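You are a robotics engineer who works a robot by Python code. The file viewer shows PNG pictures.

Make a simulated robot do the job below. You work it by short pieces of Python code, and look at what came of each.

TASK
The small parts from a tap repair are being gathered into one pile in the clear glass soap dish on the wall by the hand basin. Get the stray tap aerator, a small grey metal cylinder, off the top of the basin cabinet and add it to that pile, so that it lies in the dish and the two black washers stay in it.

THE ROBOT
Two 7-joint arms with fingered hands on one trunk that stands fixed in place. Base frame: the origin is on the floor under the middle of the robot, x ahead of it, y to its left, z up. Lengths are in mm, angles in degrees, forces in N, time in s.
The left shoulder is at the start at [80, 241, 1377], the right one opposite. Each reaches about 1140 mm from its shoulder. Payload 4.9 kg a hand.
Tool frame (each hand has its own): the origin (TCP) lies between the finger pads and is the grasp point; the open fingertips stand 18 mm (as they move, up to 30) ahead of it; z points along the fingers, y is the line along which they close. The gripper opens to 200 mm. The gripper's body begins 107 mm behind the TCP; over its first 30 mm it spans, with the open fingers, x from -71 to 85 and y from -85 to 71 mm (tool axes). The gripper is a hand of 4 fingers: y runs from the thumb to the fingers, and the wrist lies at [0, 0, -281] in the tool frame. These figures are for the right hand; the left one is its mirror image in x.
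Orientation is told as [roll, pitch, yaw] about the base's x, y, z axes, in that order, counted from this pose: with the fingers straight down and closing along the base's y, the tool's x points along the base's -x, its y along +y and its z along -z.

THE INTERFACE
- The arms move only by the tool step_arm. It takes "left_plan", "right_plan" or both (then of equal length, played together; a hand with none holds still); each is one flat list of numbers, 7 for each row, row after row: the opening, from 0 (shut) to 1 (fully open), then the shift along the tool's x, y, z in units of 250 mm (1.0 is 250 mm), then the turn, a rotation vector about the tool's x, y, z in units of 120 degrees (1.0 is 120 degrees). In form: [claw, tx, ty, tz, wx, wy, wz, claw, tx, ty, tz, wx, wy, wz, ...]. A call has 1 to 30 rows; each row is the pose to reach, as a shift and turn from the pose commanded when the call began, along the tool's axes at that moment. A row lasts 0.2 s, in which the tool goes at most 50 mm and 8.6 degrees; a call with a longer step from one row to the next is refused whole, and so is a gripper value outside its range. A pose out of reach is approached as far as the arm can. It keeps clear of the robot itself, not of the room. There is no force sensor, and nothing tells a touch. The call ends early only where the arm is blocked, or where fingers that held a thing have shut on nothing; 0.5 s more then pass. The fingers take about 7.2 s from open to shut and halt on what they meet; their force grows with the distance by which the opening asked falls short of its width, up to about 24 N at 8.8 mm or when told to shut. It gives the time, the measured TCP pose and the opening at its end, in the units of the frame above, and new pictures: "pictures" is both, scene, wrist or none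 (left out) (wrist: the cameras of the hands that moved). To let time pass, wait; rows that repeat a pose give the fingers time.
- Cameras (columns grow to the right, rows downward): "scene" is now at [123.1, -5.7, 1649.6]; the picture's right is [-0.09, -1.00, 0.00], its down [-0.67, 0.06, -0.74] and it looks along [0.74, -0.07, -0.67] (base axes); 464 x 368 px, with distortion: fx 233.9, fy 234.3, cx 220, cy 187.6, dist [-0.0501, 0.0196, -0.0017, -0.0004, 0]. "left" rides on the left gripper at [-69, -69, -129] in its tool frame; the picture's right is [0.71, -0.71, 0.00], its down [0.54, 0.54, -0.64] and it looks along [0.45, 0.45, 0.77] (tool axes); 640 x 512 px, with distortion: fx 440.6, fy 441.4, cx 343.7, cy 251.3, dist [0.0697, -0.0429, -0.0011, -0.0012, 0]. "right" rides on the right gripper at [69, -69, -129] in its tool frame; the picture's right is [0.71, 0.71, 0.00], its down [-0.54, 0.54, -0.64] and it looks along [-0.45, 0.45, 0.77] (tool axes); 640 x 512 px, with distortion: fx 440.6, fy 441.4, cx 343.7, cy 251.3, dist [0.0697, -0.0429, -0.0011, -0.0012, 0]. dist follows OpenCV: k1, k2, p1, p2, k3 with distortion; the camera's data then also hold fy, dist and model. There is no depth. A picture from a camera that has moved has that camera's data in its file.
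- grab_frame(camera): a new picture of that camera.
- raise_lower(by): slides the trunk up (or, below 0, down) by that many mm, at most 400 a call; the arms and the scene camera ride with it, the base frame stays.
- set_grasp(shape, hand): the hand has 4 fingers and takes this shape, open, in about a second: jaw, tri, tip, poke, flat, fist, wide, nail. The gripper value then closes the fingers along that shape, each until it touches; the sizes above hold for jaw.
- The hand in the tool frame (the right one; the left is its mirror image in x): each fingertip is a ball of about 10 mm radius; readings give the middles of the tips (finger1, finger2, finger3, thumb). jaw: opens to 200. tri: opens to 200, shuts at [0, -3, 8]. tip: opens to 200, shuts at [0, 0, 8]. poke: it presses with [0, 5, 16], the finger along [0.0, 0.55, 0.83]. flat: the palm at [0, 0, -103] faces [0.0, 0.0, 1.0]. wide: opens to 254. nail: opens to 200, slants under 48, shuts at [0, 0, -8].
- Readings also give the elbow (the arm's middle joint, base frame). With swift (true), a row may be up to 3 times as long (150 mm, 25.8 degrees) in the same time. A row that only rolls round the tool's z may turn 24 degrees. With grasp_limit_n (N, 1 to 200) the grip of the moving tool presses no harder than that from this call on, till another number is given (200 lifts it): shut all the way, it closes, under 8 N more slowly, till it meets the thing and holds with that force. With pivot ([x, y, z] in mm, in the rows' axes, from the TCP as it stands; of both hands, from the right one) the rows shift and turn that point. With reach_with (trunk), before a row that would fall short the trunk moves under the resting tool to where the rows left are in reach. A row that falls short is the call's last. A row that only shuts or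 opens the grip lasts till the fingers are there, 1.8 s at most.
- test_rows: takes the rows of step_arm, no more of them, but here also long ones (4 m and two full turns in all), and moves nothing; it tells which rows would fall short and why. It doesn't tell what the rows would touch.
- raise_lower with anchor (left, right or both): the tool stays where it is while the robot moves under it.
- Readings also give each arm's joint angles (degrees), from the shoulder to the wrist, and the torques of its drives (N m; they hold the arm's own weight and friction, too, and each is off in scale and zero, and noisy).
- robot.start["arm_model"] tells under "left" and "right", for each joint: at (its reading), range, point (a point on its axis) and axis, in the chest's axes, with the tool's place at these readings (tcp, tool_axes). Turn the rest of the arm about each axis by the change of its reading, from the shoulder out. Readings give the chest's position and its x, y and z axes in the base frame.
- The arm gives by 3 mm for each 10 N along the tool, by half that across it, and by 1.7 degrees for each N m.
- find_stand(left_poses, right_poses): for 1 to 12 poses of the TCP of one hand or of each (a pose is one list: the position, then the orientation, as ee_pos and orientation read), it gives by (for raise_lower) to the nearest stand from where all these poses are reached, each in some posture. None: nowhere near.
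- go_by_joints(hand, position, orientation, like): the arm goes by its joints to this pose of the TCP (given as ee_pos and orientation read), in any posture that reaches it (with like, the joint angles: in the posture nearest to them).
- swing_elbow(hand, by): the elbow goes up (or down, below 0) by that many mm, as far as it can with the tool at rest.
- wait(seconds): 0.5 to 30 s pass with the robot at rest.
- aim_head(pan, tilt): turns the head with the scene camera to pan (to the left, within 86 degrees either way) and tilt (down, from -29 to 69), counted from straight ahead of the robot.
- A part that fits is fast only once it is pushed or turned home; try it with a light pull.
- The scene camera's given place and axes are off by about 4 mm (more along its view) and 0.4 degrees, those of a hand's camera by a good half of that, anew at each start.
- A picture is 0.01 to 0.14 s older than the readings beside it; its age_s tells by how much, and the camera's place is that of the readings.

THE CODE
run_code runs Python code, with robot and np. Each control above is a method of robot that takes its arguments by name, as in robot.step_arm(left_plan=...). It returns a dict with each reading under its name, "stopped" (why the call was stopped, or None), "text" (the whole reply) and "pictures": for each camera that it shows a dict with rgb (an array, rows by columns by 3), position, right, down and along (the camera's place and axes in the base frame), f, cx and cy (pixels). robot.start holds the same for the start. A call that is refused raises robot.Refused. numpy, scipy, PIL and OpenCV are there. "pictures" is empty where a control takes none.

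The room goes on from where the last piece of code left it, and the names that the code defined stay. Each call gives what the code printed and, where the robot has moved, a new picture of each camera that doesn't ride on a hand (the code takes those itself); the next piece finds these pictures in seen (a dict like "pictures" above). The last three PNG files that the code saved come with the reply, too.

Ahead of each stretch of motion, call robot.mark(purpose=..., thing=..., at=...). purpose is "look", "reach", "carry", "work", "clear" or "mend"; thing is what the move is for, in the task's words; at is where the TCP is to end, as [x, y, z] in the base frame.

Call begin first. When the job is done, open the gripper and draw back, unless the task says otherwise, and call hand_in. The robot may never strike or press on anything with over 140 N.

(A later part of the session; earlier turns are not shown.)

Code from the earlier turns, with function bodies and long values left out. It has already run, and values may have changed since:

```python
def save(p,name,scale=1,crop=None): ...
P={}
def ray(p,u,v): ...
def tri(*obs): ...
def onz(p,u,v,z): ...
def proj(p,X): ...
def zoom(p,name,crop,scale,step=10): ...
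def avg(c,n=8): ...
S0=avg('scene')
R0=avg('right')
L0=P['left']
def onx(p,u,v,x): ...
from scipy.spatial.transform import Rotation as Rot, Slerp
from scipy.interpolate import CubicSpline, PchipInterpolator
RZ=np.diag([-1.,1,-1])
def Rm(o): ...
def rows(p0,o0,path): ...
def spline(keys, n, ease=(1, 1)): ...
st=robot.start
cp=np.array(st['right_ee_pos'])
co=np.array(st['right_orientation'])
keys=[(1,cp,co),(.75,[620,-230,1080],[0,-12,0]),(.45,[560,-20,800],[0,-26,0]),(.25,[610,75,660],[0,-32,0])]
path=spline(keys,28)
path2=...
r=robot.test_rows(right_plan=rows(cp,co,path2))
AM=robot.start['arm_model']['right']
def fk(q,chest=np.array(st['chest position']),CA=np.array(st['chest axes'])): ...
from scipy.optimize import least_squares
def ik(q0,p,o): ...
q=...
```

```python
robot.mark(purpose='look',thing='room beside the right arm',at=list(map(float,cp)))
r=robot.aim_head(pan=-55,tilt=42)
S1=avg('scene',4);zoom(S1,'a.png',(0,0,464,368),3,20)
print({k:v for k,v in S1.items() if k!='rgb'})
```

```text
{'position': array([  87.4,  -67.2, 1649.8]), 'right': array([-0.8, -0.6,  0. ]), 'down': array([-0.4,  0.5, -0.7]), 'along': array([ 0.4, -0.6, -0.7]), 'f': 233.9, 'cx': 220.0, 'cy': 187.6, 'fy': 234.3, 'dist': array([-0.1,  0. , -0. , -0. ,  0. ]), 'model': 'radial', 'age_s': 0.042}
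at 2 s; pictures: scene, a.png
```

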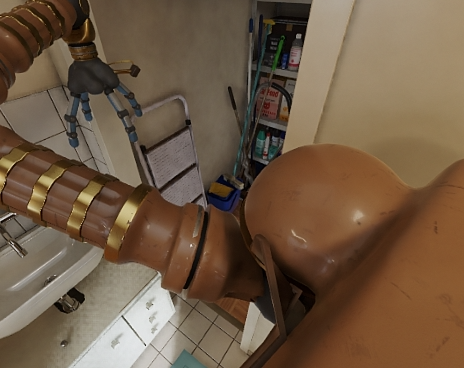

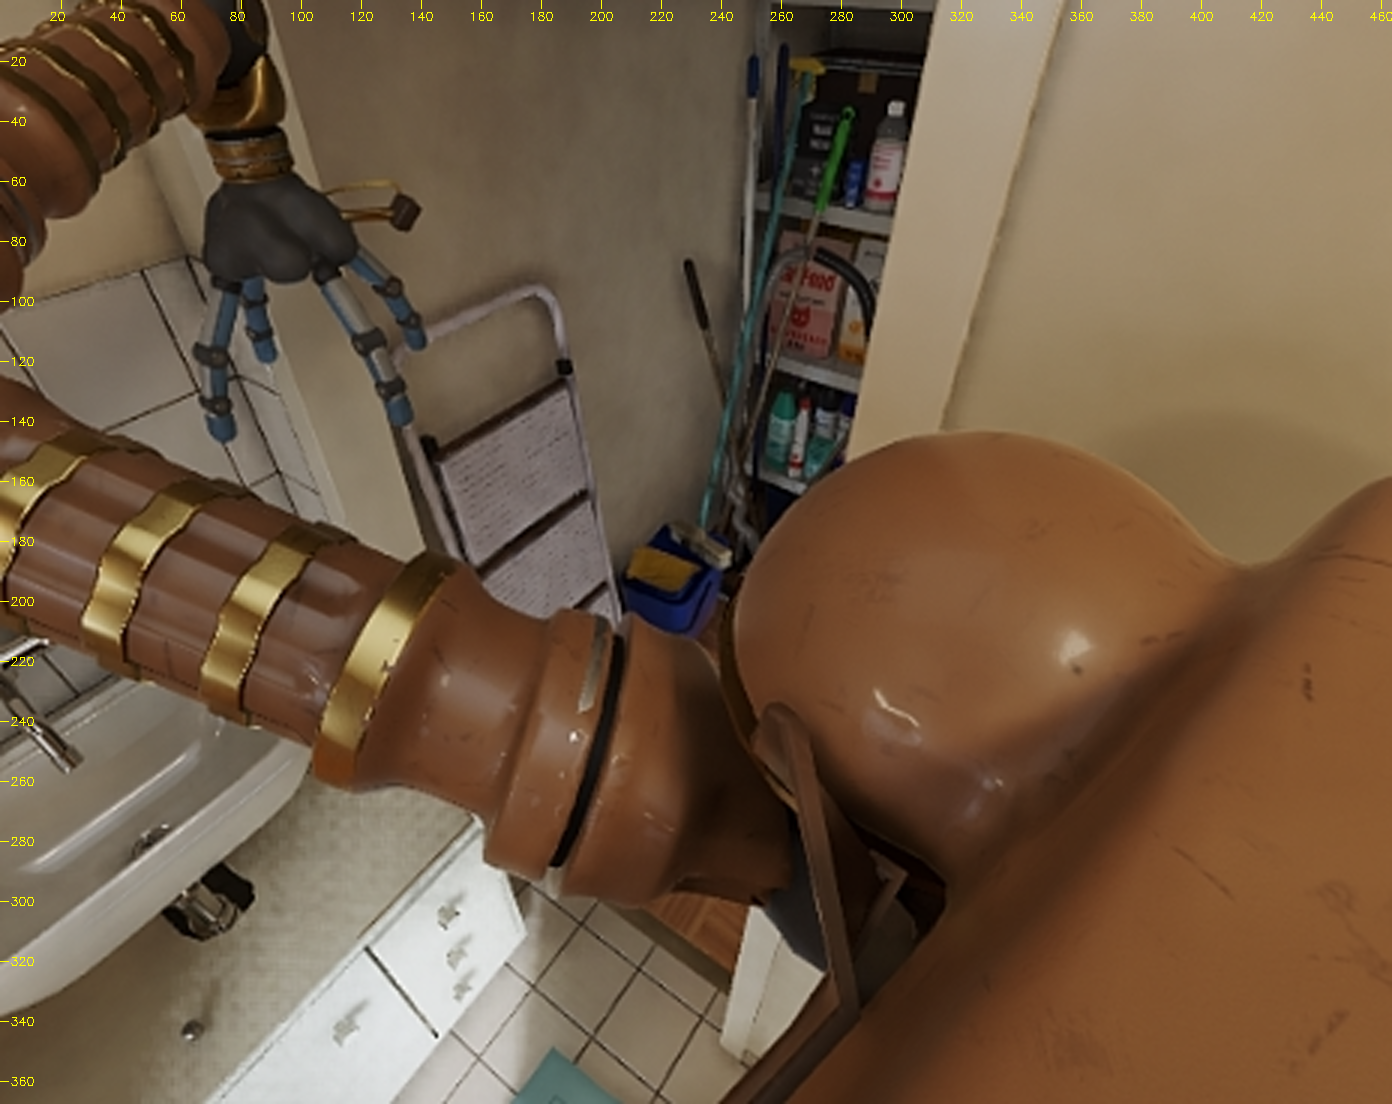

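```python
print(onz(S1,240,346,0))
print(tri((S0,190.5,263),(R0,484,149.5),(S1,63.7,342.7)))
robot.mark(purpose='look',thing='tap aerator',at=list(map(float,cp)))
r=robot.aim_head(pan=-3,tilt=48)
robot.mark(purpose='reach',thing='tap aerator',at=[610,75,660])
r=robot.set_grasp(shape='tip',hand='right');print(r['text'])
S2=avg('scene');R2=avg('right',4)
zoom(S2,'a.png',(170,205,230,265),14,5);save(R2,'b.png',2)
```

```text
[ 204.1 -460.6    0. ]
(array([747.5,  82. , 574.8]), [4.0, 0.4, 3.7])
clock: 4.1
left_ee_pos: [712.1, 306.0, 1318.2]
left_orientation: [0.0, 0.1, 0.0]
left_gripper_width: 200.0
left_shape: jaw
left_fingertips: [[-109.7, 0.0, 8.0], [0.4, 109.6, 8.3], [110.1, -0.4, 7.7], [-0.5, -109.2, 7.3]]
left_joint angles: [49.7, 101.8, -73.4, 89.9, -77.8, 106.2, -46.3]
left_joint torques: [1.0, 32.35, 9.74, -0.39, 0.19, -0.09, -0.03]
left_elbow: [391.9, 546.1, 1481.0]
right_ee_pos: [713.8, -389.2, 1337.4]
right_orientation: [-0.1, 0.3, -0.1]
right_gripper_width: 200.0
right_shape: tip
right_fingertips: [[141.3, -0.1, -8.9], [-0.4, 108.8, 7.4], [-141.2, -0.4, -9.2], [0.2, -109.4, 7.7]]
right_joint angles: [-30.0, 109.2, 80.1, 85.6, 71.4, 100.7, 31.1]
right_joint torques: [2.27, 40.36, -10.34, -4.81, 0.02, -0.13, 0.04]
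right_elbow: [464.0, -64.0, 1530.8]
trunk travel left (down, up): [-394.0, 446.0]
chest position: [6.5, 0.8, 1377.0]
chest axes: [[1.0, 0.0, -0.0053], [0.0, 1.0, -0.0012], [0.0053, 0.0012, 1.0]]
head pan, tilt: [-3.0, 47.9]
at 4 s; pictures: scene, a.png, b.png
```

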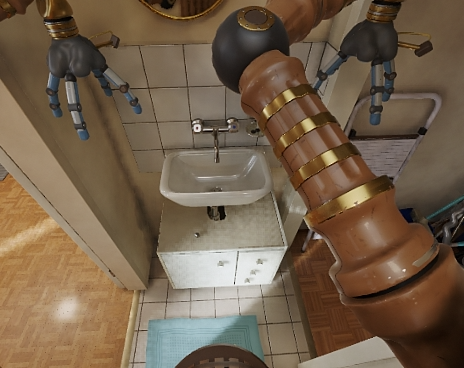

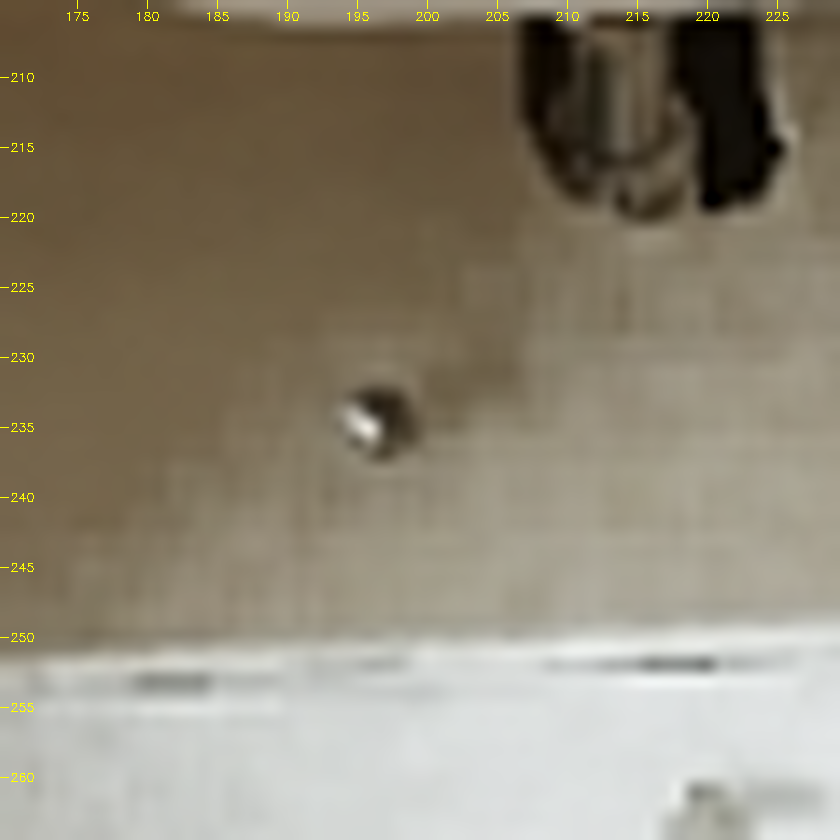

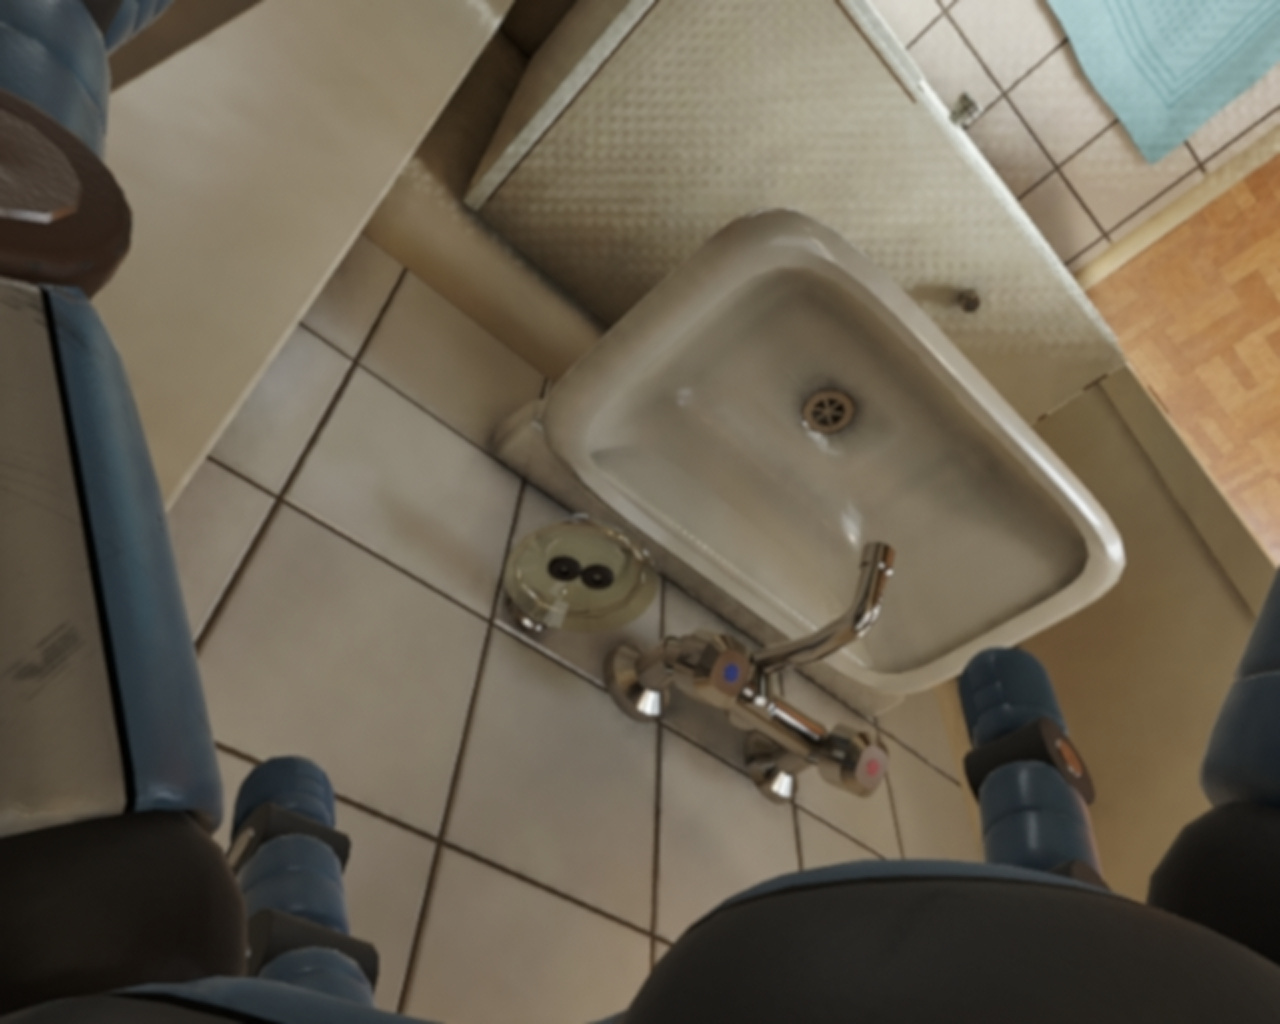

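```python
np.set_printoptions(suppress=True,precision=2,linewidth=160)
cp=np.array(r['right_ee_pos']);co=np.array(r['right_orientation'])
def camat(p,o):
    R=Rm(o);c=dict(R0)
    c['position']=np.array(p)+R@[69,-69,-129];c['right']=R@[.7071,.7071,0];c['down']=R@[-.5417,.5417,-.6428];c['along']=R@[-.4545,.4545,.766];return c
keys=[(1,cp,co),(.75,[620,-230,1080],[0,-12,0]),(.45,[555,-20,800],[0,-26,0]),(.25,[615,75,640],[0,-32,0])]
path=spline(keys,30)
for i,(g,p,o) in enumerate(path):
    c=camat(p,o)
    print(i,round(g,2),p.round(),o.round(),'upper finger',(p+Rm(o)@[-141,0,-9]).round(),'dish',proj(c,[992,-212,1035])[0].round(),'aer',proj(c,[748,82,575])[0].round())
```

```text
0 1.0 [ 712. -387. 1334.] [-0.  0. -0.] upper finger [ 853. -387. 1342.] dish [289. 287.] aer [484. 150.]
1 0.99 [ 708. -381. 1322.] [-0. -0. -0.] upper finger [ 848. -381. 1332.] dish [284. 289.] aer [484. 150.]
2 0.97 [ 700. -371. 1305.] [-0. -1. -0.] upper finger [ 841. -371. 1317.] dish [275. 294.] aer [485. 150.]
3 0.95 [ 691. -357. 1282.] [-0. -2. -0.] upper finger [ 831. -358. 1296.] dish [263. 301.] aer [485. 149.]
4 0.92 [ 680. -342. 1255.] [-0. -4. -0.] upper finger [ 820. -342. 1273.] dish [246. 309.] aer [485. 149.]
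5 0.9 [ 669. -324. 1226.] [-0. -5. -0.] upper finger [ 809. -324. 1248.] dish [227. 318.] aer [484. 149.]
6 0.87 [ 658. -307. 1198.] [-0. -6. -0.] upper finger [ 798. -307. 1222.] dish [206. 328.] aer [483. 149.]
7 0.84 [ 648. -289. 1169.] [-0. -8. -0.] upper finger [ 787. -289. 1197.] dish [182. 338.] aer [482. 149.]
8 0.81 [ 639. -270. 1141.] [-0. -9. -0.] upper finger [ 776. -270. 1172.] dish [156. 349.] aer [479. 149.]
9 0.78 [ 630. -252. 1112.] [ -0. -10.  -0.] upper finger [ 767. -252. 1147.] dish [127. 360.] aer [477. 149.]
10 0.75 [ 621. -233. 1084.] [ -0. -12.  -0.] upper finger [ 757. -233. 1121.] dish [ 95. 372.] aer [473. 149.]
11 0.73 [ 613. -213. 1056.] [  0. -13.   0.] upper finger [ 748. -213. 1097.] dish [ 60. 385.] aer [468. 149.]
12 0.7 [ 604. -193. 1028.] [  0. -15.   0.] upper finger [ 738. -193. 1072.] dish [ 21. 397.] aer [462. 150.]
13 0.67 [ 595. -171. 1000.] [  0. -16.   0.] upper finger [ 728. -171. 1048.] dish [-22. 410.] aer [455. 150.]
14 0.64 [ 587. -150.  972.] [  0. -18.   0.] upper finger [ 719. -150. 1023.] dish [-67. 422.] aer [445. 150.]
15 0.61 [ 579. -128.  945.] [  0. -19.   0.] upper finger [ 709. -128.  999.] dish [-114.  433.] aer [435. 150.]
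16 0.58 [ 571. -106.  917.] [  0. -20.   0.] upper finger [ 700. -106.  975.] dish [-160.  444.] aer [423. 151.]
17 0.55 [565. -85. 890.] [  0. -22.   0.] upper finger [693. -85. 950.] dish [-203.  453.] aer [410. 152.]
18 0.52 [560. -64. 862.] [  0. -23.   0.] upper finger [686. -64. 926.] dish [-238.  460.] aer [396. 153.]
19 0.49 [557. -43. 834.] [  0. -24.   0.] upper finger [681. -43. 901.] dish [-257.  462.] aer [381. 155.]
20 0.46 [555. -24. 806.] [  0. -26.   0.] upper finger [678. -24. 875.] dish [-246.  455.] aer [365. 158.]
21 0.42 [557.  -5. 777.] [  0. -27.   0.] upper finger [678.  -5. 849.] dish [-181.  431.] aer [350. 161.]
22 0.39 [563.  12. 750.] [  0. -28.   0.] upper finger [683.  12. 824.] dish [ -7. 370.] aer [335. 165.]
23 0.36 [572.  28. 724.] [  0. -29.   0.] upper finger [691.  28. 800.] dish [372. 237.] aer [322. 168.]
24 0.33 [583.  42. 700.] [  0. -30.   0.] upper finger [700.  42. 778.] dish [1104.  -21.] aer [309. 172.]
25 0.3 [593.  53. 679.] [  0. -31.   0.] upper finger [710.  53. 759.] dish [2355. -470.] aer [296. 176.]
26 0.28 [602.  63. 663.] [  0. -31.   0.] upper finger [718.  63. 743.] dish [ 4191. -1137.] aer [285. 180.]
27 0.26 [609.  69. 650.] [  0. -32.   0.] upper finger [724.  69. 732.] dish [ 6373. -1938.] aer [276. 184.]
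28 0.25 [614.  74. 643.] [  0. -32.   0.] upper finger [728.  74. 725.] dish [ 8245. -2631.] aer [270. 187.]
29 0.25 [615.  75. 640.] [  0. -32.   0.] upper finger [730.  75. 722.] dish [ 8996. -2910.] aer [268. 187.]
at 4 s; pictures: none, as the robot has not moved
```

```python
def go(path,**kw):
    global cp,co,cg,last
    r=robot.step_arm(right_plan=rows(cp,co,path),**kw)
    cg,cp,co=path[-1][0],np.array(path[-1][1],float),np.array(path[-1][2],float)
    last=r
    print('stopped',r['stopped'],'| cmd',cp,co)
    for k in r:
        if k.startswith('right') or k in('chest position','clock'):print(k,r[k])
    return r
robot.mark(purpose='reach',thing='tap aerator',at=[615,75,640])
k1=(.8,[634,-260,1125],[0,-10,0])
r=go(spline([(1,cp,co),k1],9))
R3=avg('right');S3=avg('scene')
save(R3,'a.png',2);save(S3,'b.png',3)
```

```text
stopped None | cmd [ 634. -260. 1125.] [  0. -10.   0.]
clock 7.0
right_ee_pos [631.8, -262.2, 1123.8]
right_orientation [0.2, -10.1, -0.1]
right_gripper_width 160.8
right_shape tip
right_fingertips [[140.9, -0.4, -8.2], [0.2, 90.3, 8.2], [-140.0, 0.1, -8.3], [0.6, -90.0, 7.3]]
right_joint angles [-54.2, 97.1, 91.0, 120.9, 94.2, 81.7, 22.4]
right_joint torques [2.58, 34.96, -11.16, -1.91, 0.35, -0.22, -0.06]
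right_elbow [372.7, 95.1, 1430.7]
right joints allow a turn about the tool's z of [150.0, -200.0]
chest position [7.7, 3.5, 1376.0]
at 7 s; pictures: scene, a.png, b.png
```

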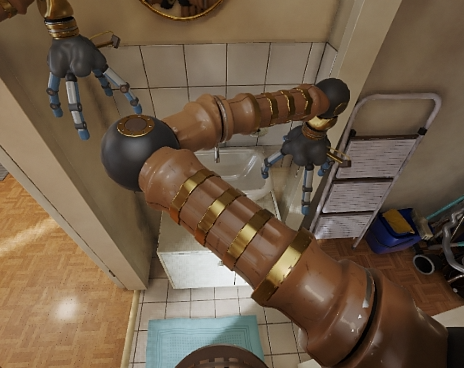

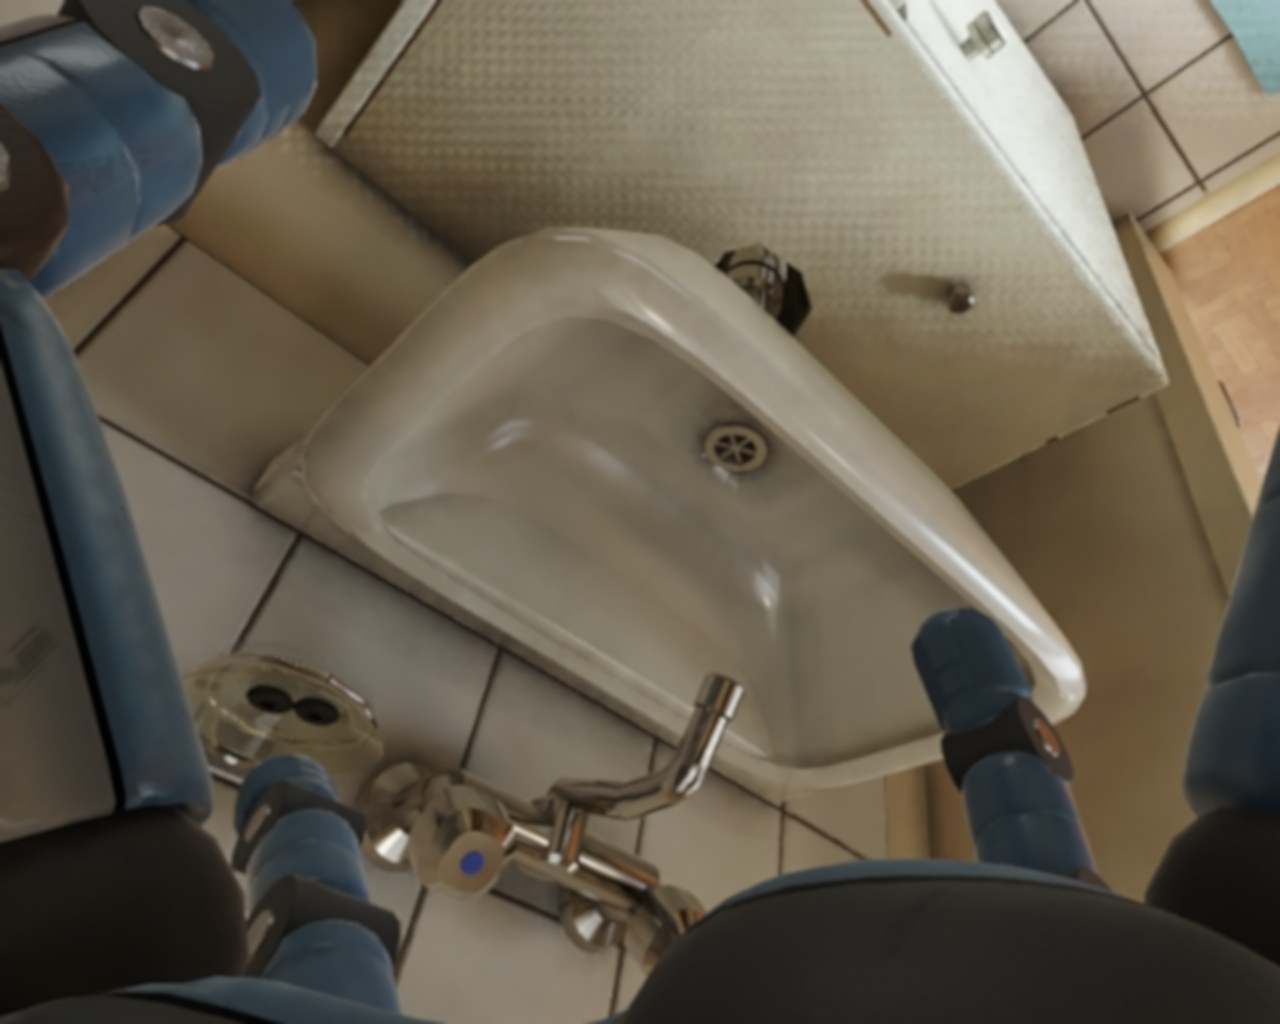

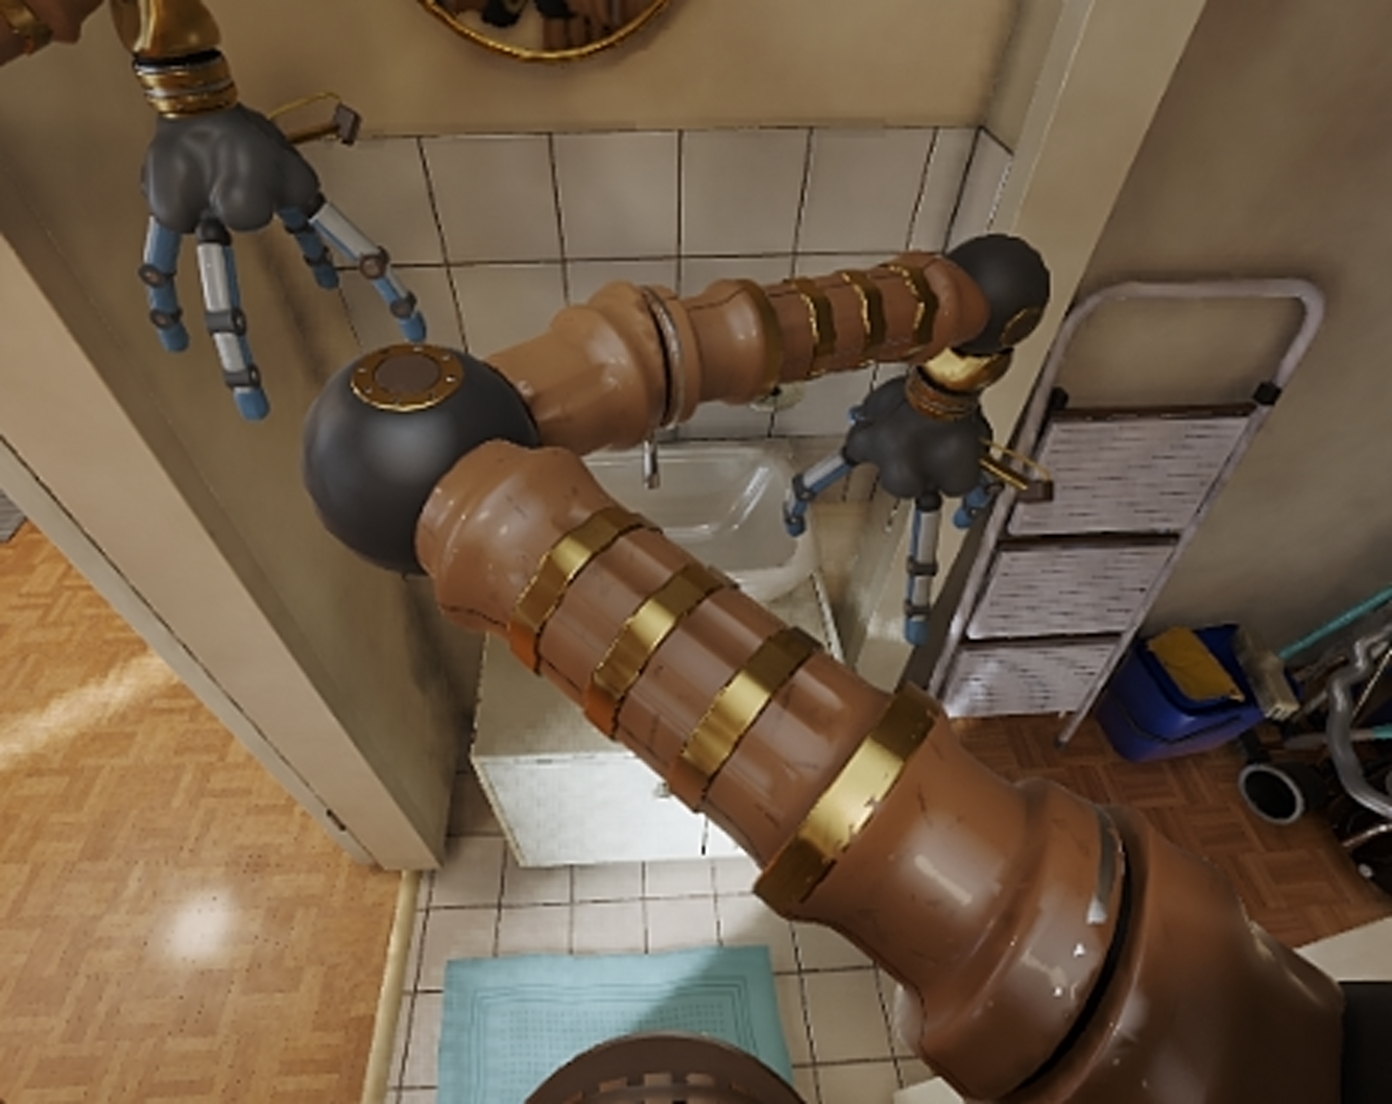

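```python
zoom(R3,'a.png',(80,305,270,460),7)
zoom(R3,'b.png',(455,125,505,175),16,5)
zoom(R0,'c.png',(240,245,345,325),12,5)
```

```text
at 7 s; pictures: a.png, b.png, c.png
```

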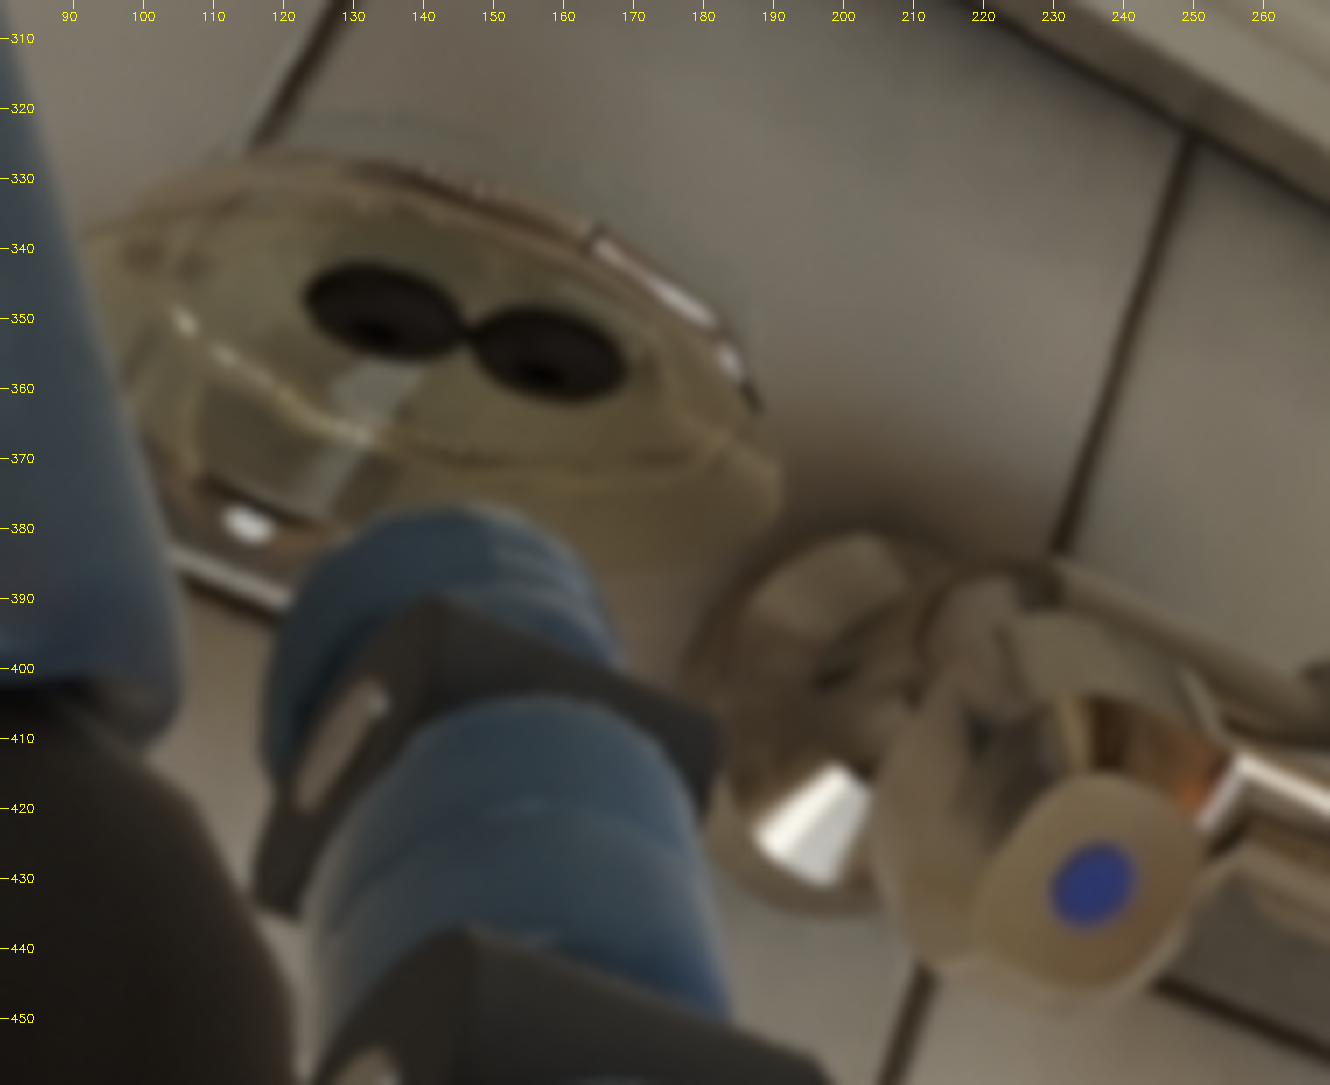

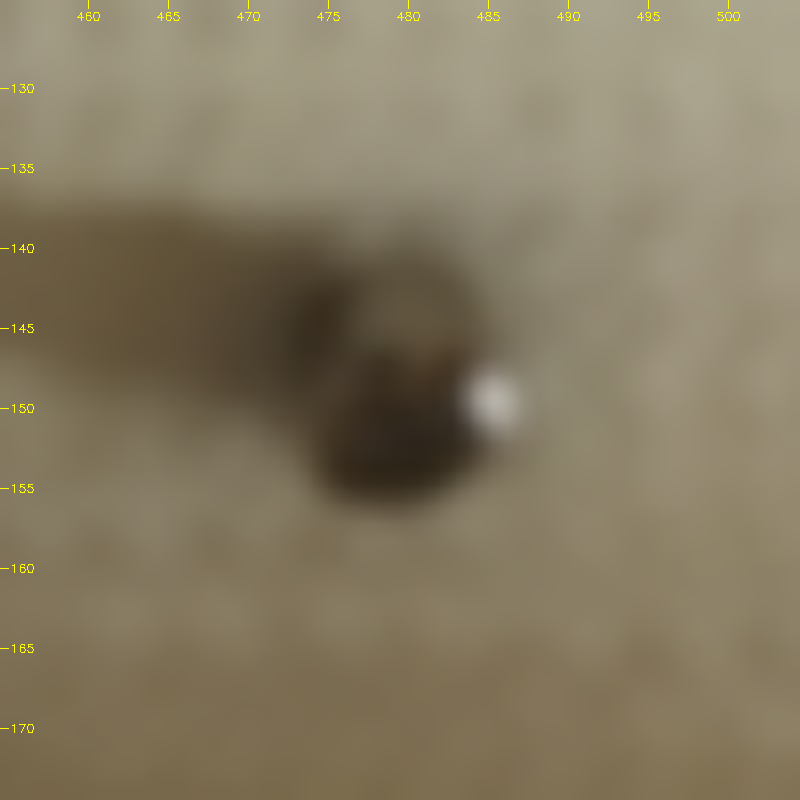

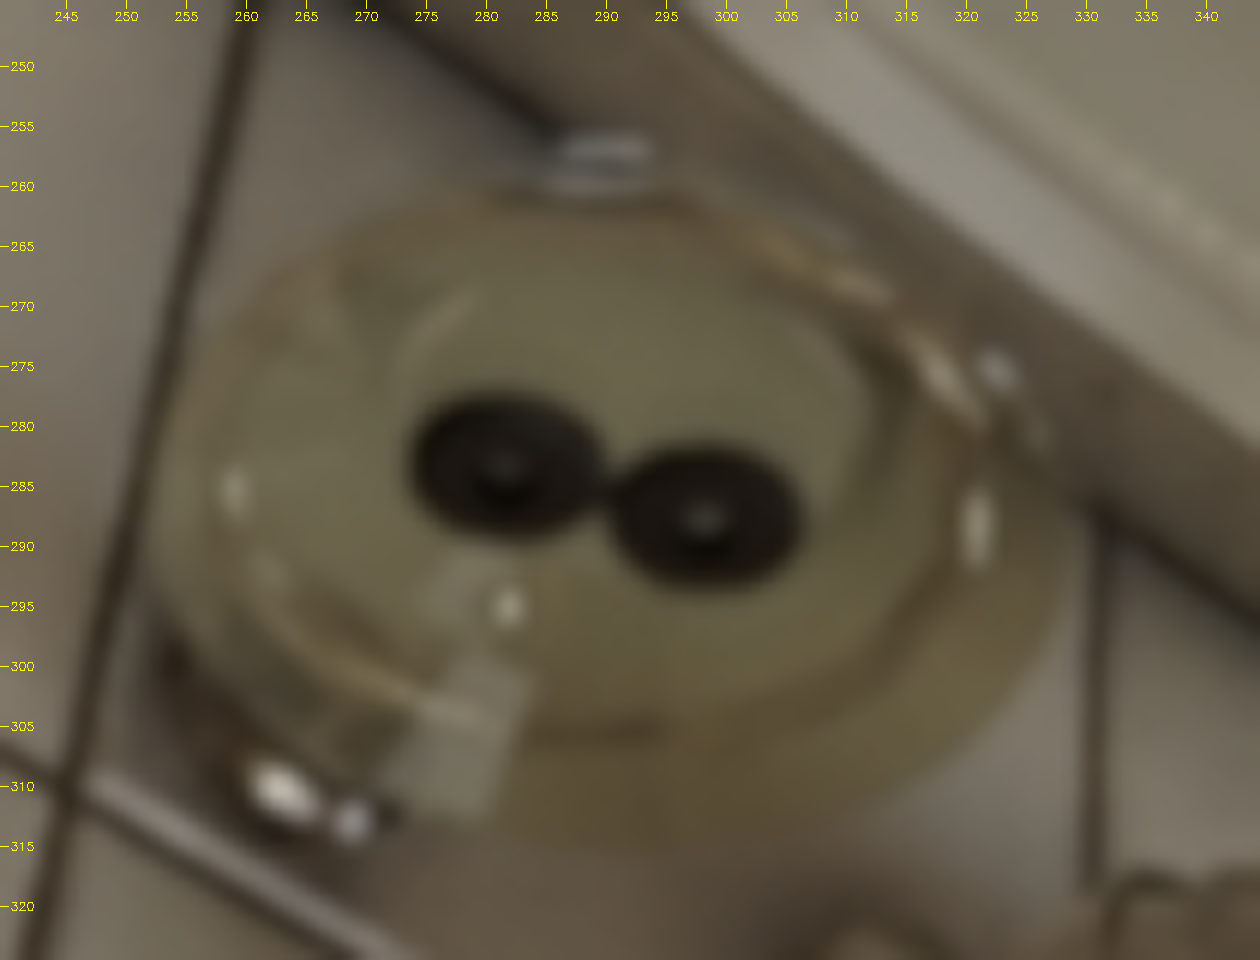

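```python
print('w1',tri((R0,281.7,283.4),(R3,134.3,349)))
print('w2',tri((R0,298.3,287.6),(R3,158,355.2)))
print('blue',tri((R0,365.2,335.5),(R3,235.6,431)))
print('aer',tri((R0,484,149.5),(R3,479.5,148.3)),tri((R0,484,149.5),(R3,479.5,148.3),(S2,196.6,234.7)))
def fitcirc(obs,x0):
    def f(x):
        return [np.linalg.norm((lambda o,d:o+d*(x[2]-o[2])/d[2])(*ray(p,u,v))[:2]-x[:2])-x[3] for p,u,v in obs]
    s=least_squares(f,x0);return s.x,np.round(s.fun,1)
obs=[(R0,*q) for q in [(251.5,287),(257,272),(270,262.5),(285,260),(328.5,292),(322,304),(310,312),(295,315)]]+[(R3,*q) for q in [(191,374),(187,381.5),(175,386),(92,338),(186,366)]]
print(fitcirc(obs,[990,-212,1045,52]))
def circ(c,r,n=60): 
    a=np.linspace(0,2*np.pi,n);return np.array(c)+r*np.c_[np.cos(a),np.sin(a),0*a]
keys=[(cg,cp,co),(.6,[556,-160,900],[0,-9,0]),(.45,[562,-60,760],[0,-12,0]),(.32,[610,40,665],[0,-22,0]),(.25,[668,80,622],[0,-31,0])]
path=spline(keys,21)
q=np.array(last['right_joint angles'])
for i,(g,p,o) in enumerate(path):
    q=ik(q,p,o);F=fk(q)[0]
    print(i,round(g,2),p.round(),o.round(),'upper',(p+Rm(o)@[-141,0,-9]).round(),q.round(),F[3].round(),proj(camat(p,o),[748,82,575])[0].round())
print(robot.test_rows(right_plan=rows(cp,co,path))['text'])
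```

```text
w1 (array([1005.1, -218.2, 1025.9]), [0.4, 0.4])
w2 (array([ 995.2, -196.4, 1025.8]), [0.5, 0.5])
blue (array([ 956.5, -104.4, 1079.8]), [0.3, 0.3])
aer (array([747.7,  84.9, 569.8]), [0.1, 0.1]) (array([748. ,  84.1, 572.4]), [0.8, 1.3, 2.1])
(array([ 989.37, -213.41, 1044.47,   51.5 ]), array([ 0.5,  0.2,  1.2,  0.4, -0.7, -1.2, -0.5, -0.1,  1.6,  1.1,  0.2, -2. , -0.6]))
0 0.79 [ 630. -258. 1119.] [  0. -10.   0.] upper [ 768. -258. 1152.] [-55.  96.  92. 120.  94.  81.  24.] [ 370.   97. 1425.] [476. 151.]
1 0.78 [ 620. -252. 1100.] [  0. -10.   0.] upper [ 758. -252. 1133.] [-56.  95.  93. 121.  96.  80.  24.] [ 363.  104. 1416.] [469. 159.]
2 0.76 [ 606. -242. 1073.] [ 0. -9.  0.] upper [ 744. -242. 1105.] [-58.  94.  96. 123.  99.  79.  23.] [ 353.  113. 1401.] [458. 171.]
3 0.73 [ 591. -229. 1040.] [ 0. -9.  0.] upper [ 729. -229. 1072.] [-60.  92. 100. 125. 103.  77.  23.] [ 339.  124. 1383.] [445. 184.]
4 0.7 [ 577. -215. 1006.] [ 0. -9.  0.] upper [ 715. -215. 1038.] [-62.  90. 103. 126. 107.  76.  23.] [ 324.  134. 1365.] [433. 197.]
5 0.67 [ 567. -199.  973.] [ 0. -9.  0.] upper [ 704. -199. 1004.] [-64.  88. 107. 126. 111.  74.  24.] [ 309.  143. 1348.] [421. 209.]
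6 0.64 [ 559. -182.  941.] [ 0. -9.  0.] upper [ 697. -182.  972.] [-66.  86. 111. 126. 114.  72.  26.] [ 294.  150. 1331.] [410. 219.]
7 0.61 [ 556. -165.  908.] [ 0. -9.  0.] upper [ 694. -165.  939.] [-68.  84. 114. 124. 117.  69.  28.] [ 281.  155. 1315.] [399. 229.]
8 0.58 [ 556. -146.  876.] [ 0. -9.  0.] upper [ 694. -146.  907.] [-69.  82. 117. 121. 120.  67.  30.] [ 270.  157. 1300.] [390. 237.]
9 0.54 [ 557. -125.  844.] [  0. -10.   0.] upper [ 695. -125.  876.] [-71.  81. 120. 118. 122.  63.  32.] [ 257.  160. 1285.] [380. 244.]
10 0.51 [ 558. -102.  812.] [  0. -10.   0.] upper [ 695. -102.  846.] [-72.  79. 123. 114. 124.  60.  35.] [ 245.  162. 1271.] [368. 250.]
11 0.48 [560. -78. 781.] [  0. -11.   0.] upper [697. -78. 818.] [-74.  77. 125. 111. 126.  56.  38.] [ 234.  162. 1257.] [354. 254.]
12 0.44 [563. -54. 753.] [  0. -12.   0.] upper [699. -54. 792.] [-75.  76. 127. 107. 128.  52.  40.] [ 223.  162. 1245.] [339. 257.]
13 0.41 [571. -27. 727.] [  0. -14.   0.] upper [705. -27. 770.] [-76.  74. 128. 102. 129.  48.  43.] [ 214.  161. 1232.] [325. 253.]
14 0.37 [584.   1. 701.] [  0. -17.   0.] upper [716.   1. 751.] [-77.  72. 129.  96. 131.  43.  46.] [ 208.  158. 1217.] [312. 243.]
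15 0.34 [600.  27. 678.] [  0. -20.   0.] upper [729.  27. 735.] [-77.  70. 130.  91. 132.  37.  49.] [ 205.  152. 1202.] [300. 230.]
16 0.31 [616.  47. 658.] [  0. -23.   0.] upper [742.  47. 722.] [-76.  68. 130.  85. 132.  32.  51.] [ 207.  144. 1187.] [291. 219.]
17 0.28 [635.  62. 642.] [  0. -26.   0.] upper [758.  62. 713.] [-75.  66. 129.  79. 133.  27.  53.] [ 212.  135. 1172.] [288. 206.]
18 0.27 [653.  72. 631.] [  0. -29.   0.] upper [772.  72. 707.] [-74.  64. 129.  74. 133.  23.  54.] [ 219.  126. 1161.] [289. 196.]
19 0.25 [664.  78. 624.] [  0. -30.   0.] upper [781.  78. 703.] [-73.  63. 128.  71. 133.  20.  55.] [ 225.  119. 1153.] [289. 189.]
20 0.25 [668.  80. 622.] [  0. -31.   0.] upper [784.  80. 702.] [-72.  63. 128.  70. 133.  19.  55.] [ 227.  117. 1151.] [290. 187.]
every row is in reach
right fingertips at the last pose, as now bent (base frame): [[545.0, 80.0, 557.0], [673.0, 170.0, 616.0], [784.0, 80.0, 702.0], [673.0, -10.0, 616.0]]
at 7 s; pictures: scene
```

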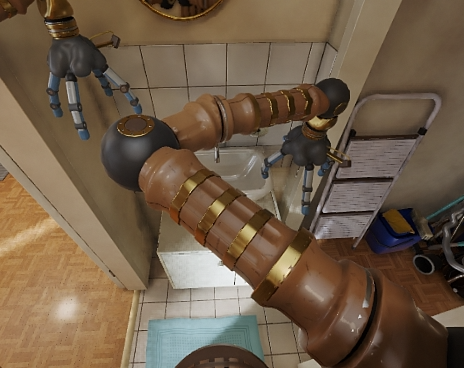

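```python
robot.mark(purpose='reach',thing='tap aerator',at=[668,80,622])
path=spline(keys,23)
r=go(path)
R4=avg('right');S4=avg('scene')
save(R4,'a.png',2);zoom(S4,'b.png',(130,95,310,290),6)
```

```text
stopped None | cmd [668.  80. 622.] [  0. -31.   0.]
clock 12.0
right_ee_pos [667.8, 80.4, 623.3]
right_orientation [-0.2, -31.5, 0.0]
right_gripper_width 50.0
right_shape tip
right_fingertips [[145.0, -0.7, -12.0], [-0.2, 33.3, 7.6], [-143.4, 0.3, -11.5], [-0.3, -33.5, 7.9]]
right_joint angles [-74.2, 62.2, 127.3, 71.8, 135.3, 19.9, 54.4]
right_joint torques [2.64, 36.74, -7.82, 2.69, 0.18, -0.96, 0.01]
right_elbow [218.9, 117.2, 1145.5]
right joints allow a turn about the tool's z of [170.0, -300.0]
chest position [5.1, 4.3, 1376.1]
at 12 s; pictures: scene, a.png, b.png
```

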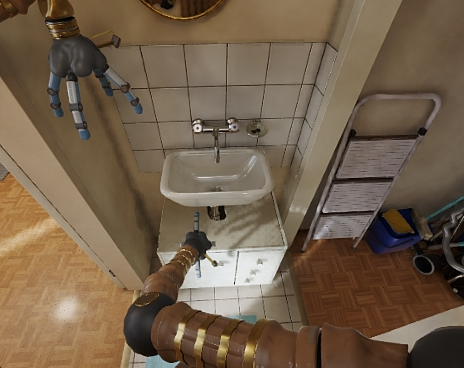

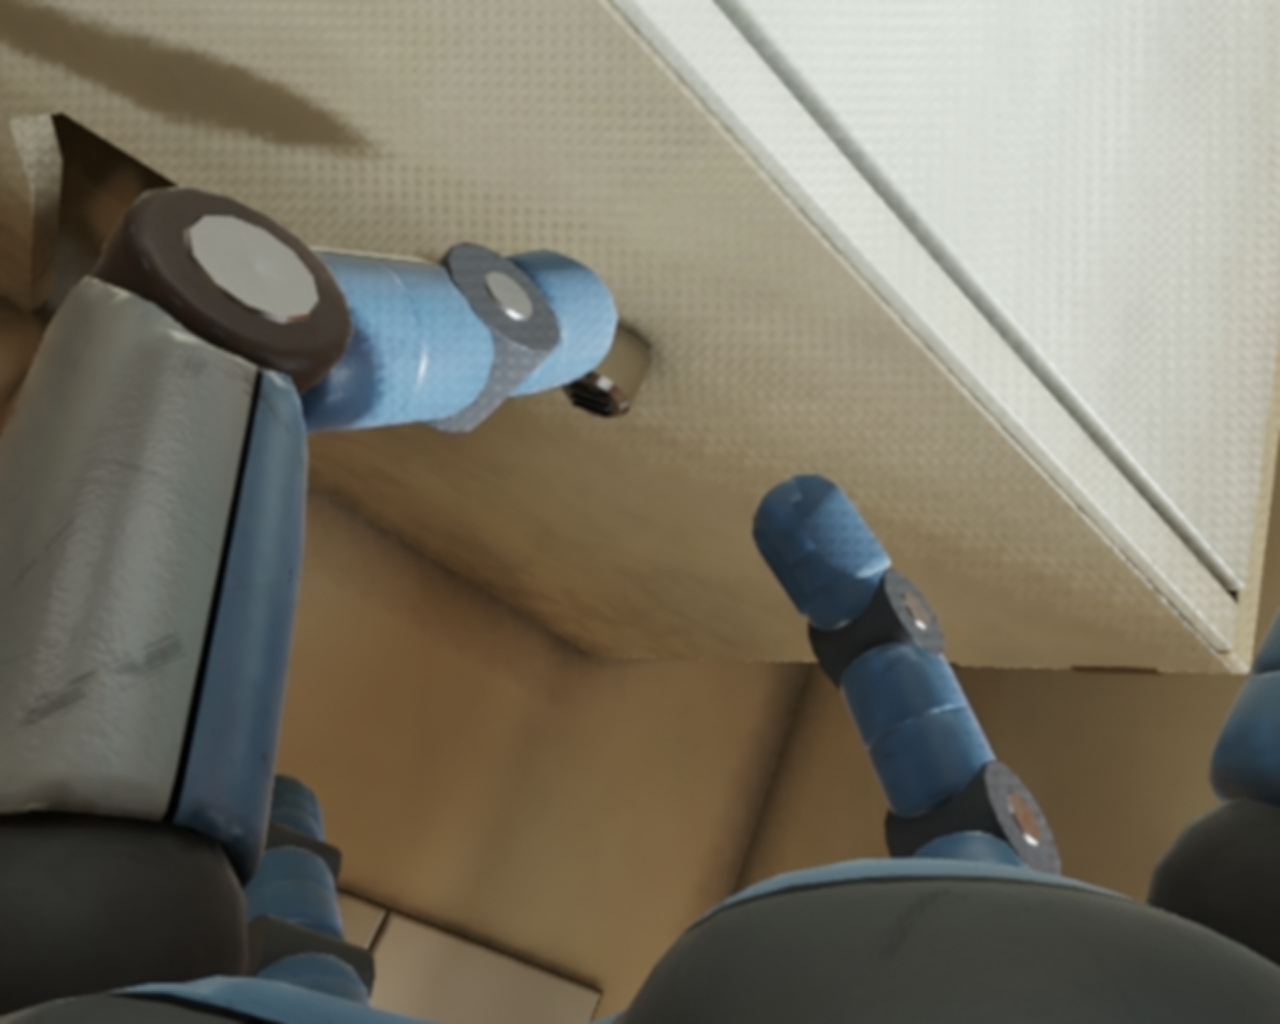

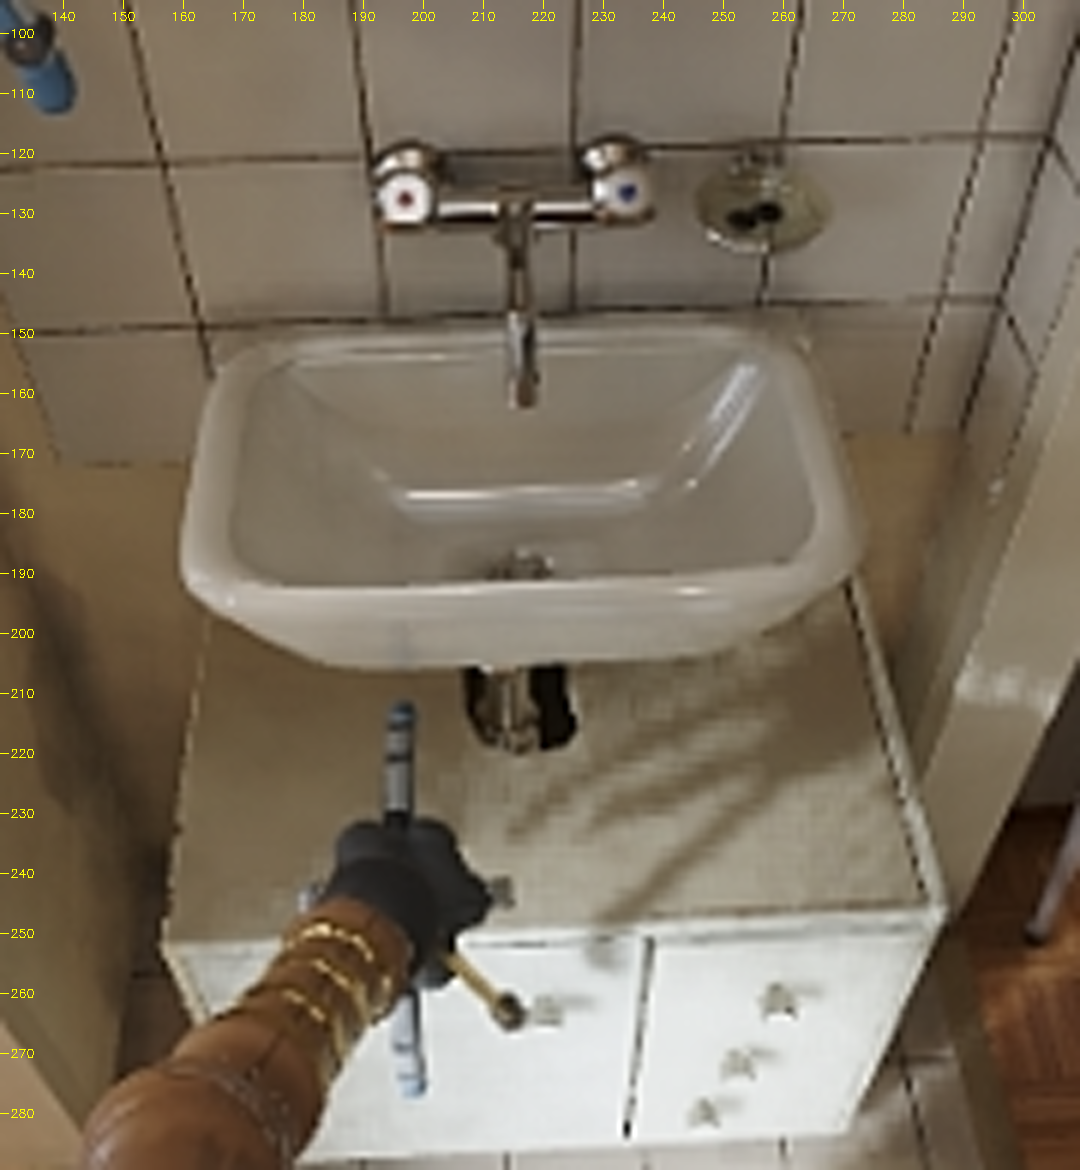

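```python
zoom(R4,'a.png',(265,145,345,225),12,5)
zoom(S4,'b.png',(220,108,280,150),18,5)
print(R4['position'],R4['along'])
print('FL',tri((R0,562,180),(R3,583.5,191),(R4,623.5,336)))
Rr=Rm(last['right_orientation']);pp=np.array(last['right_ee_pos'])
print(proj(R4,[pp+Rr@np.array(t) for t in last['right_fingertips']]))
print(proj(S4,[pp+Rr@np.array(t) for t in last['right_fingertips']]))
```

```text
[542.8  10.  696.2] [ 0.79  0.45 -0.42]
FL (array([665.2, 288.6, 558.1]), [1.1, 0.7, 0.7])
[[ 840.8  -123.74]
 [ 403.72  267.86]
 [ 136.94  414.27]
 [ 278.01  165.05]]
[[197.66 275.85]
 [190.06 244.28]
 [195.8  214.14]
 [203.84 243.66]]
at 12 s; pictures: a.png, b.png
```

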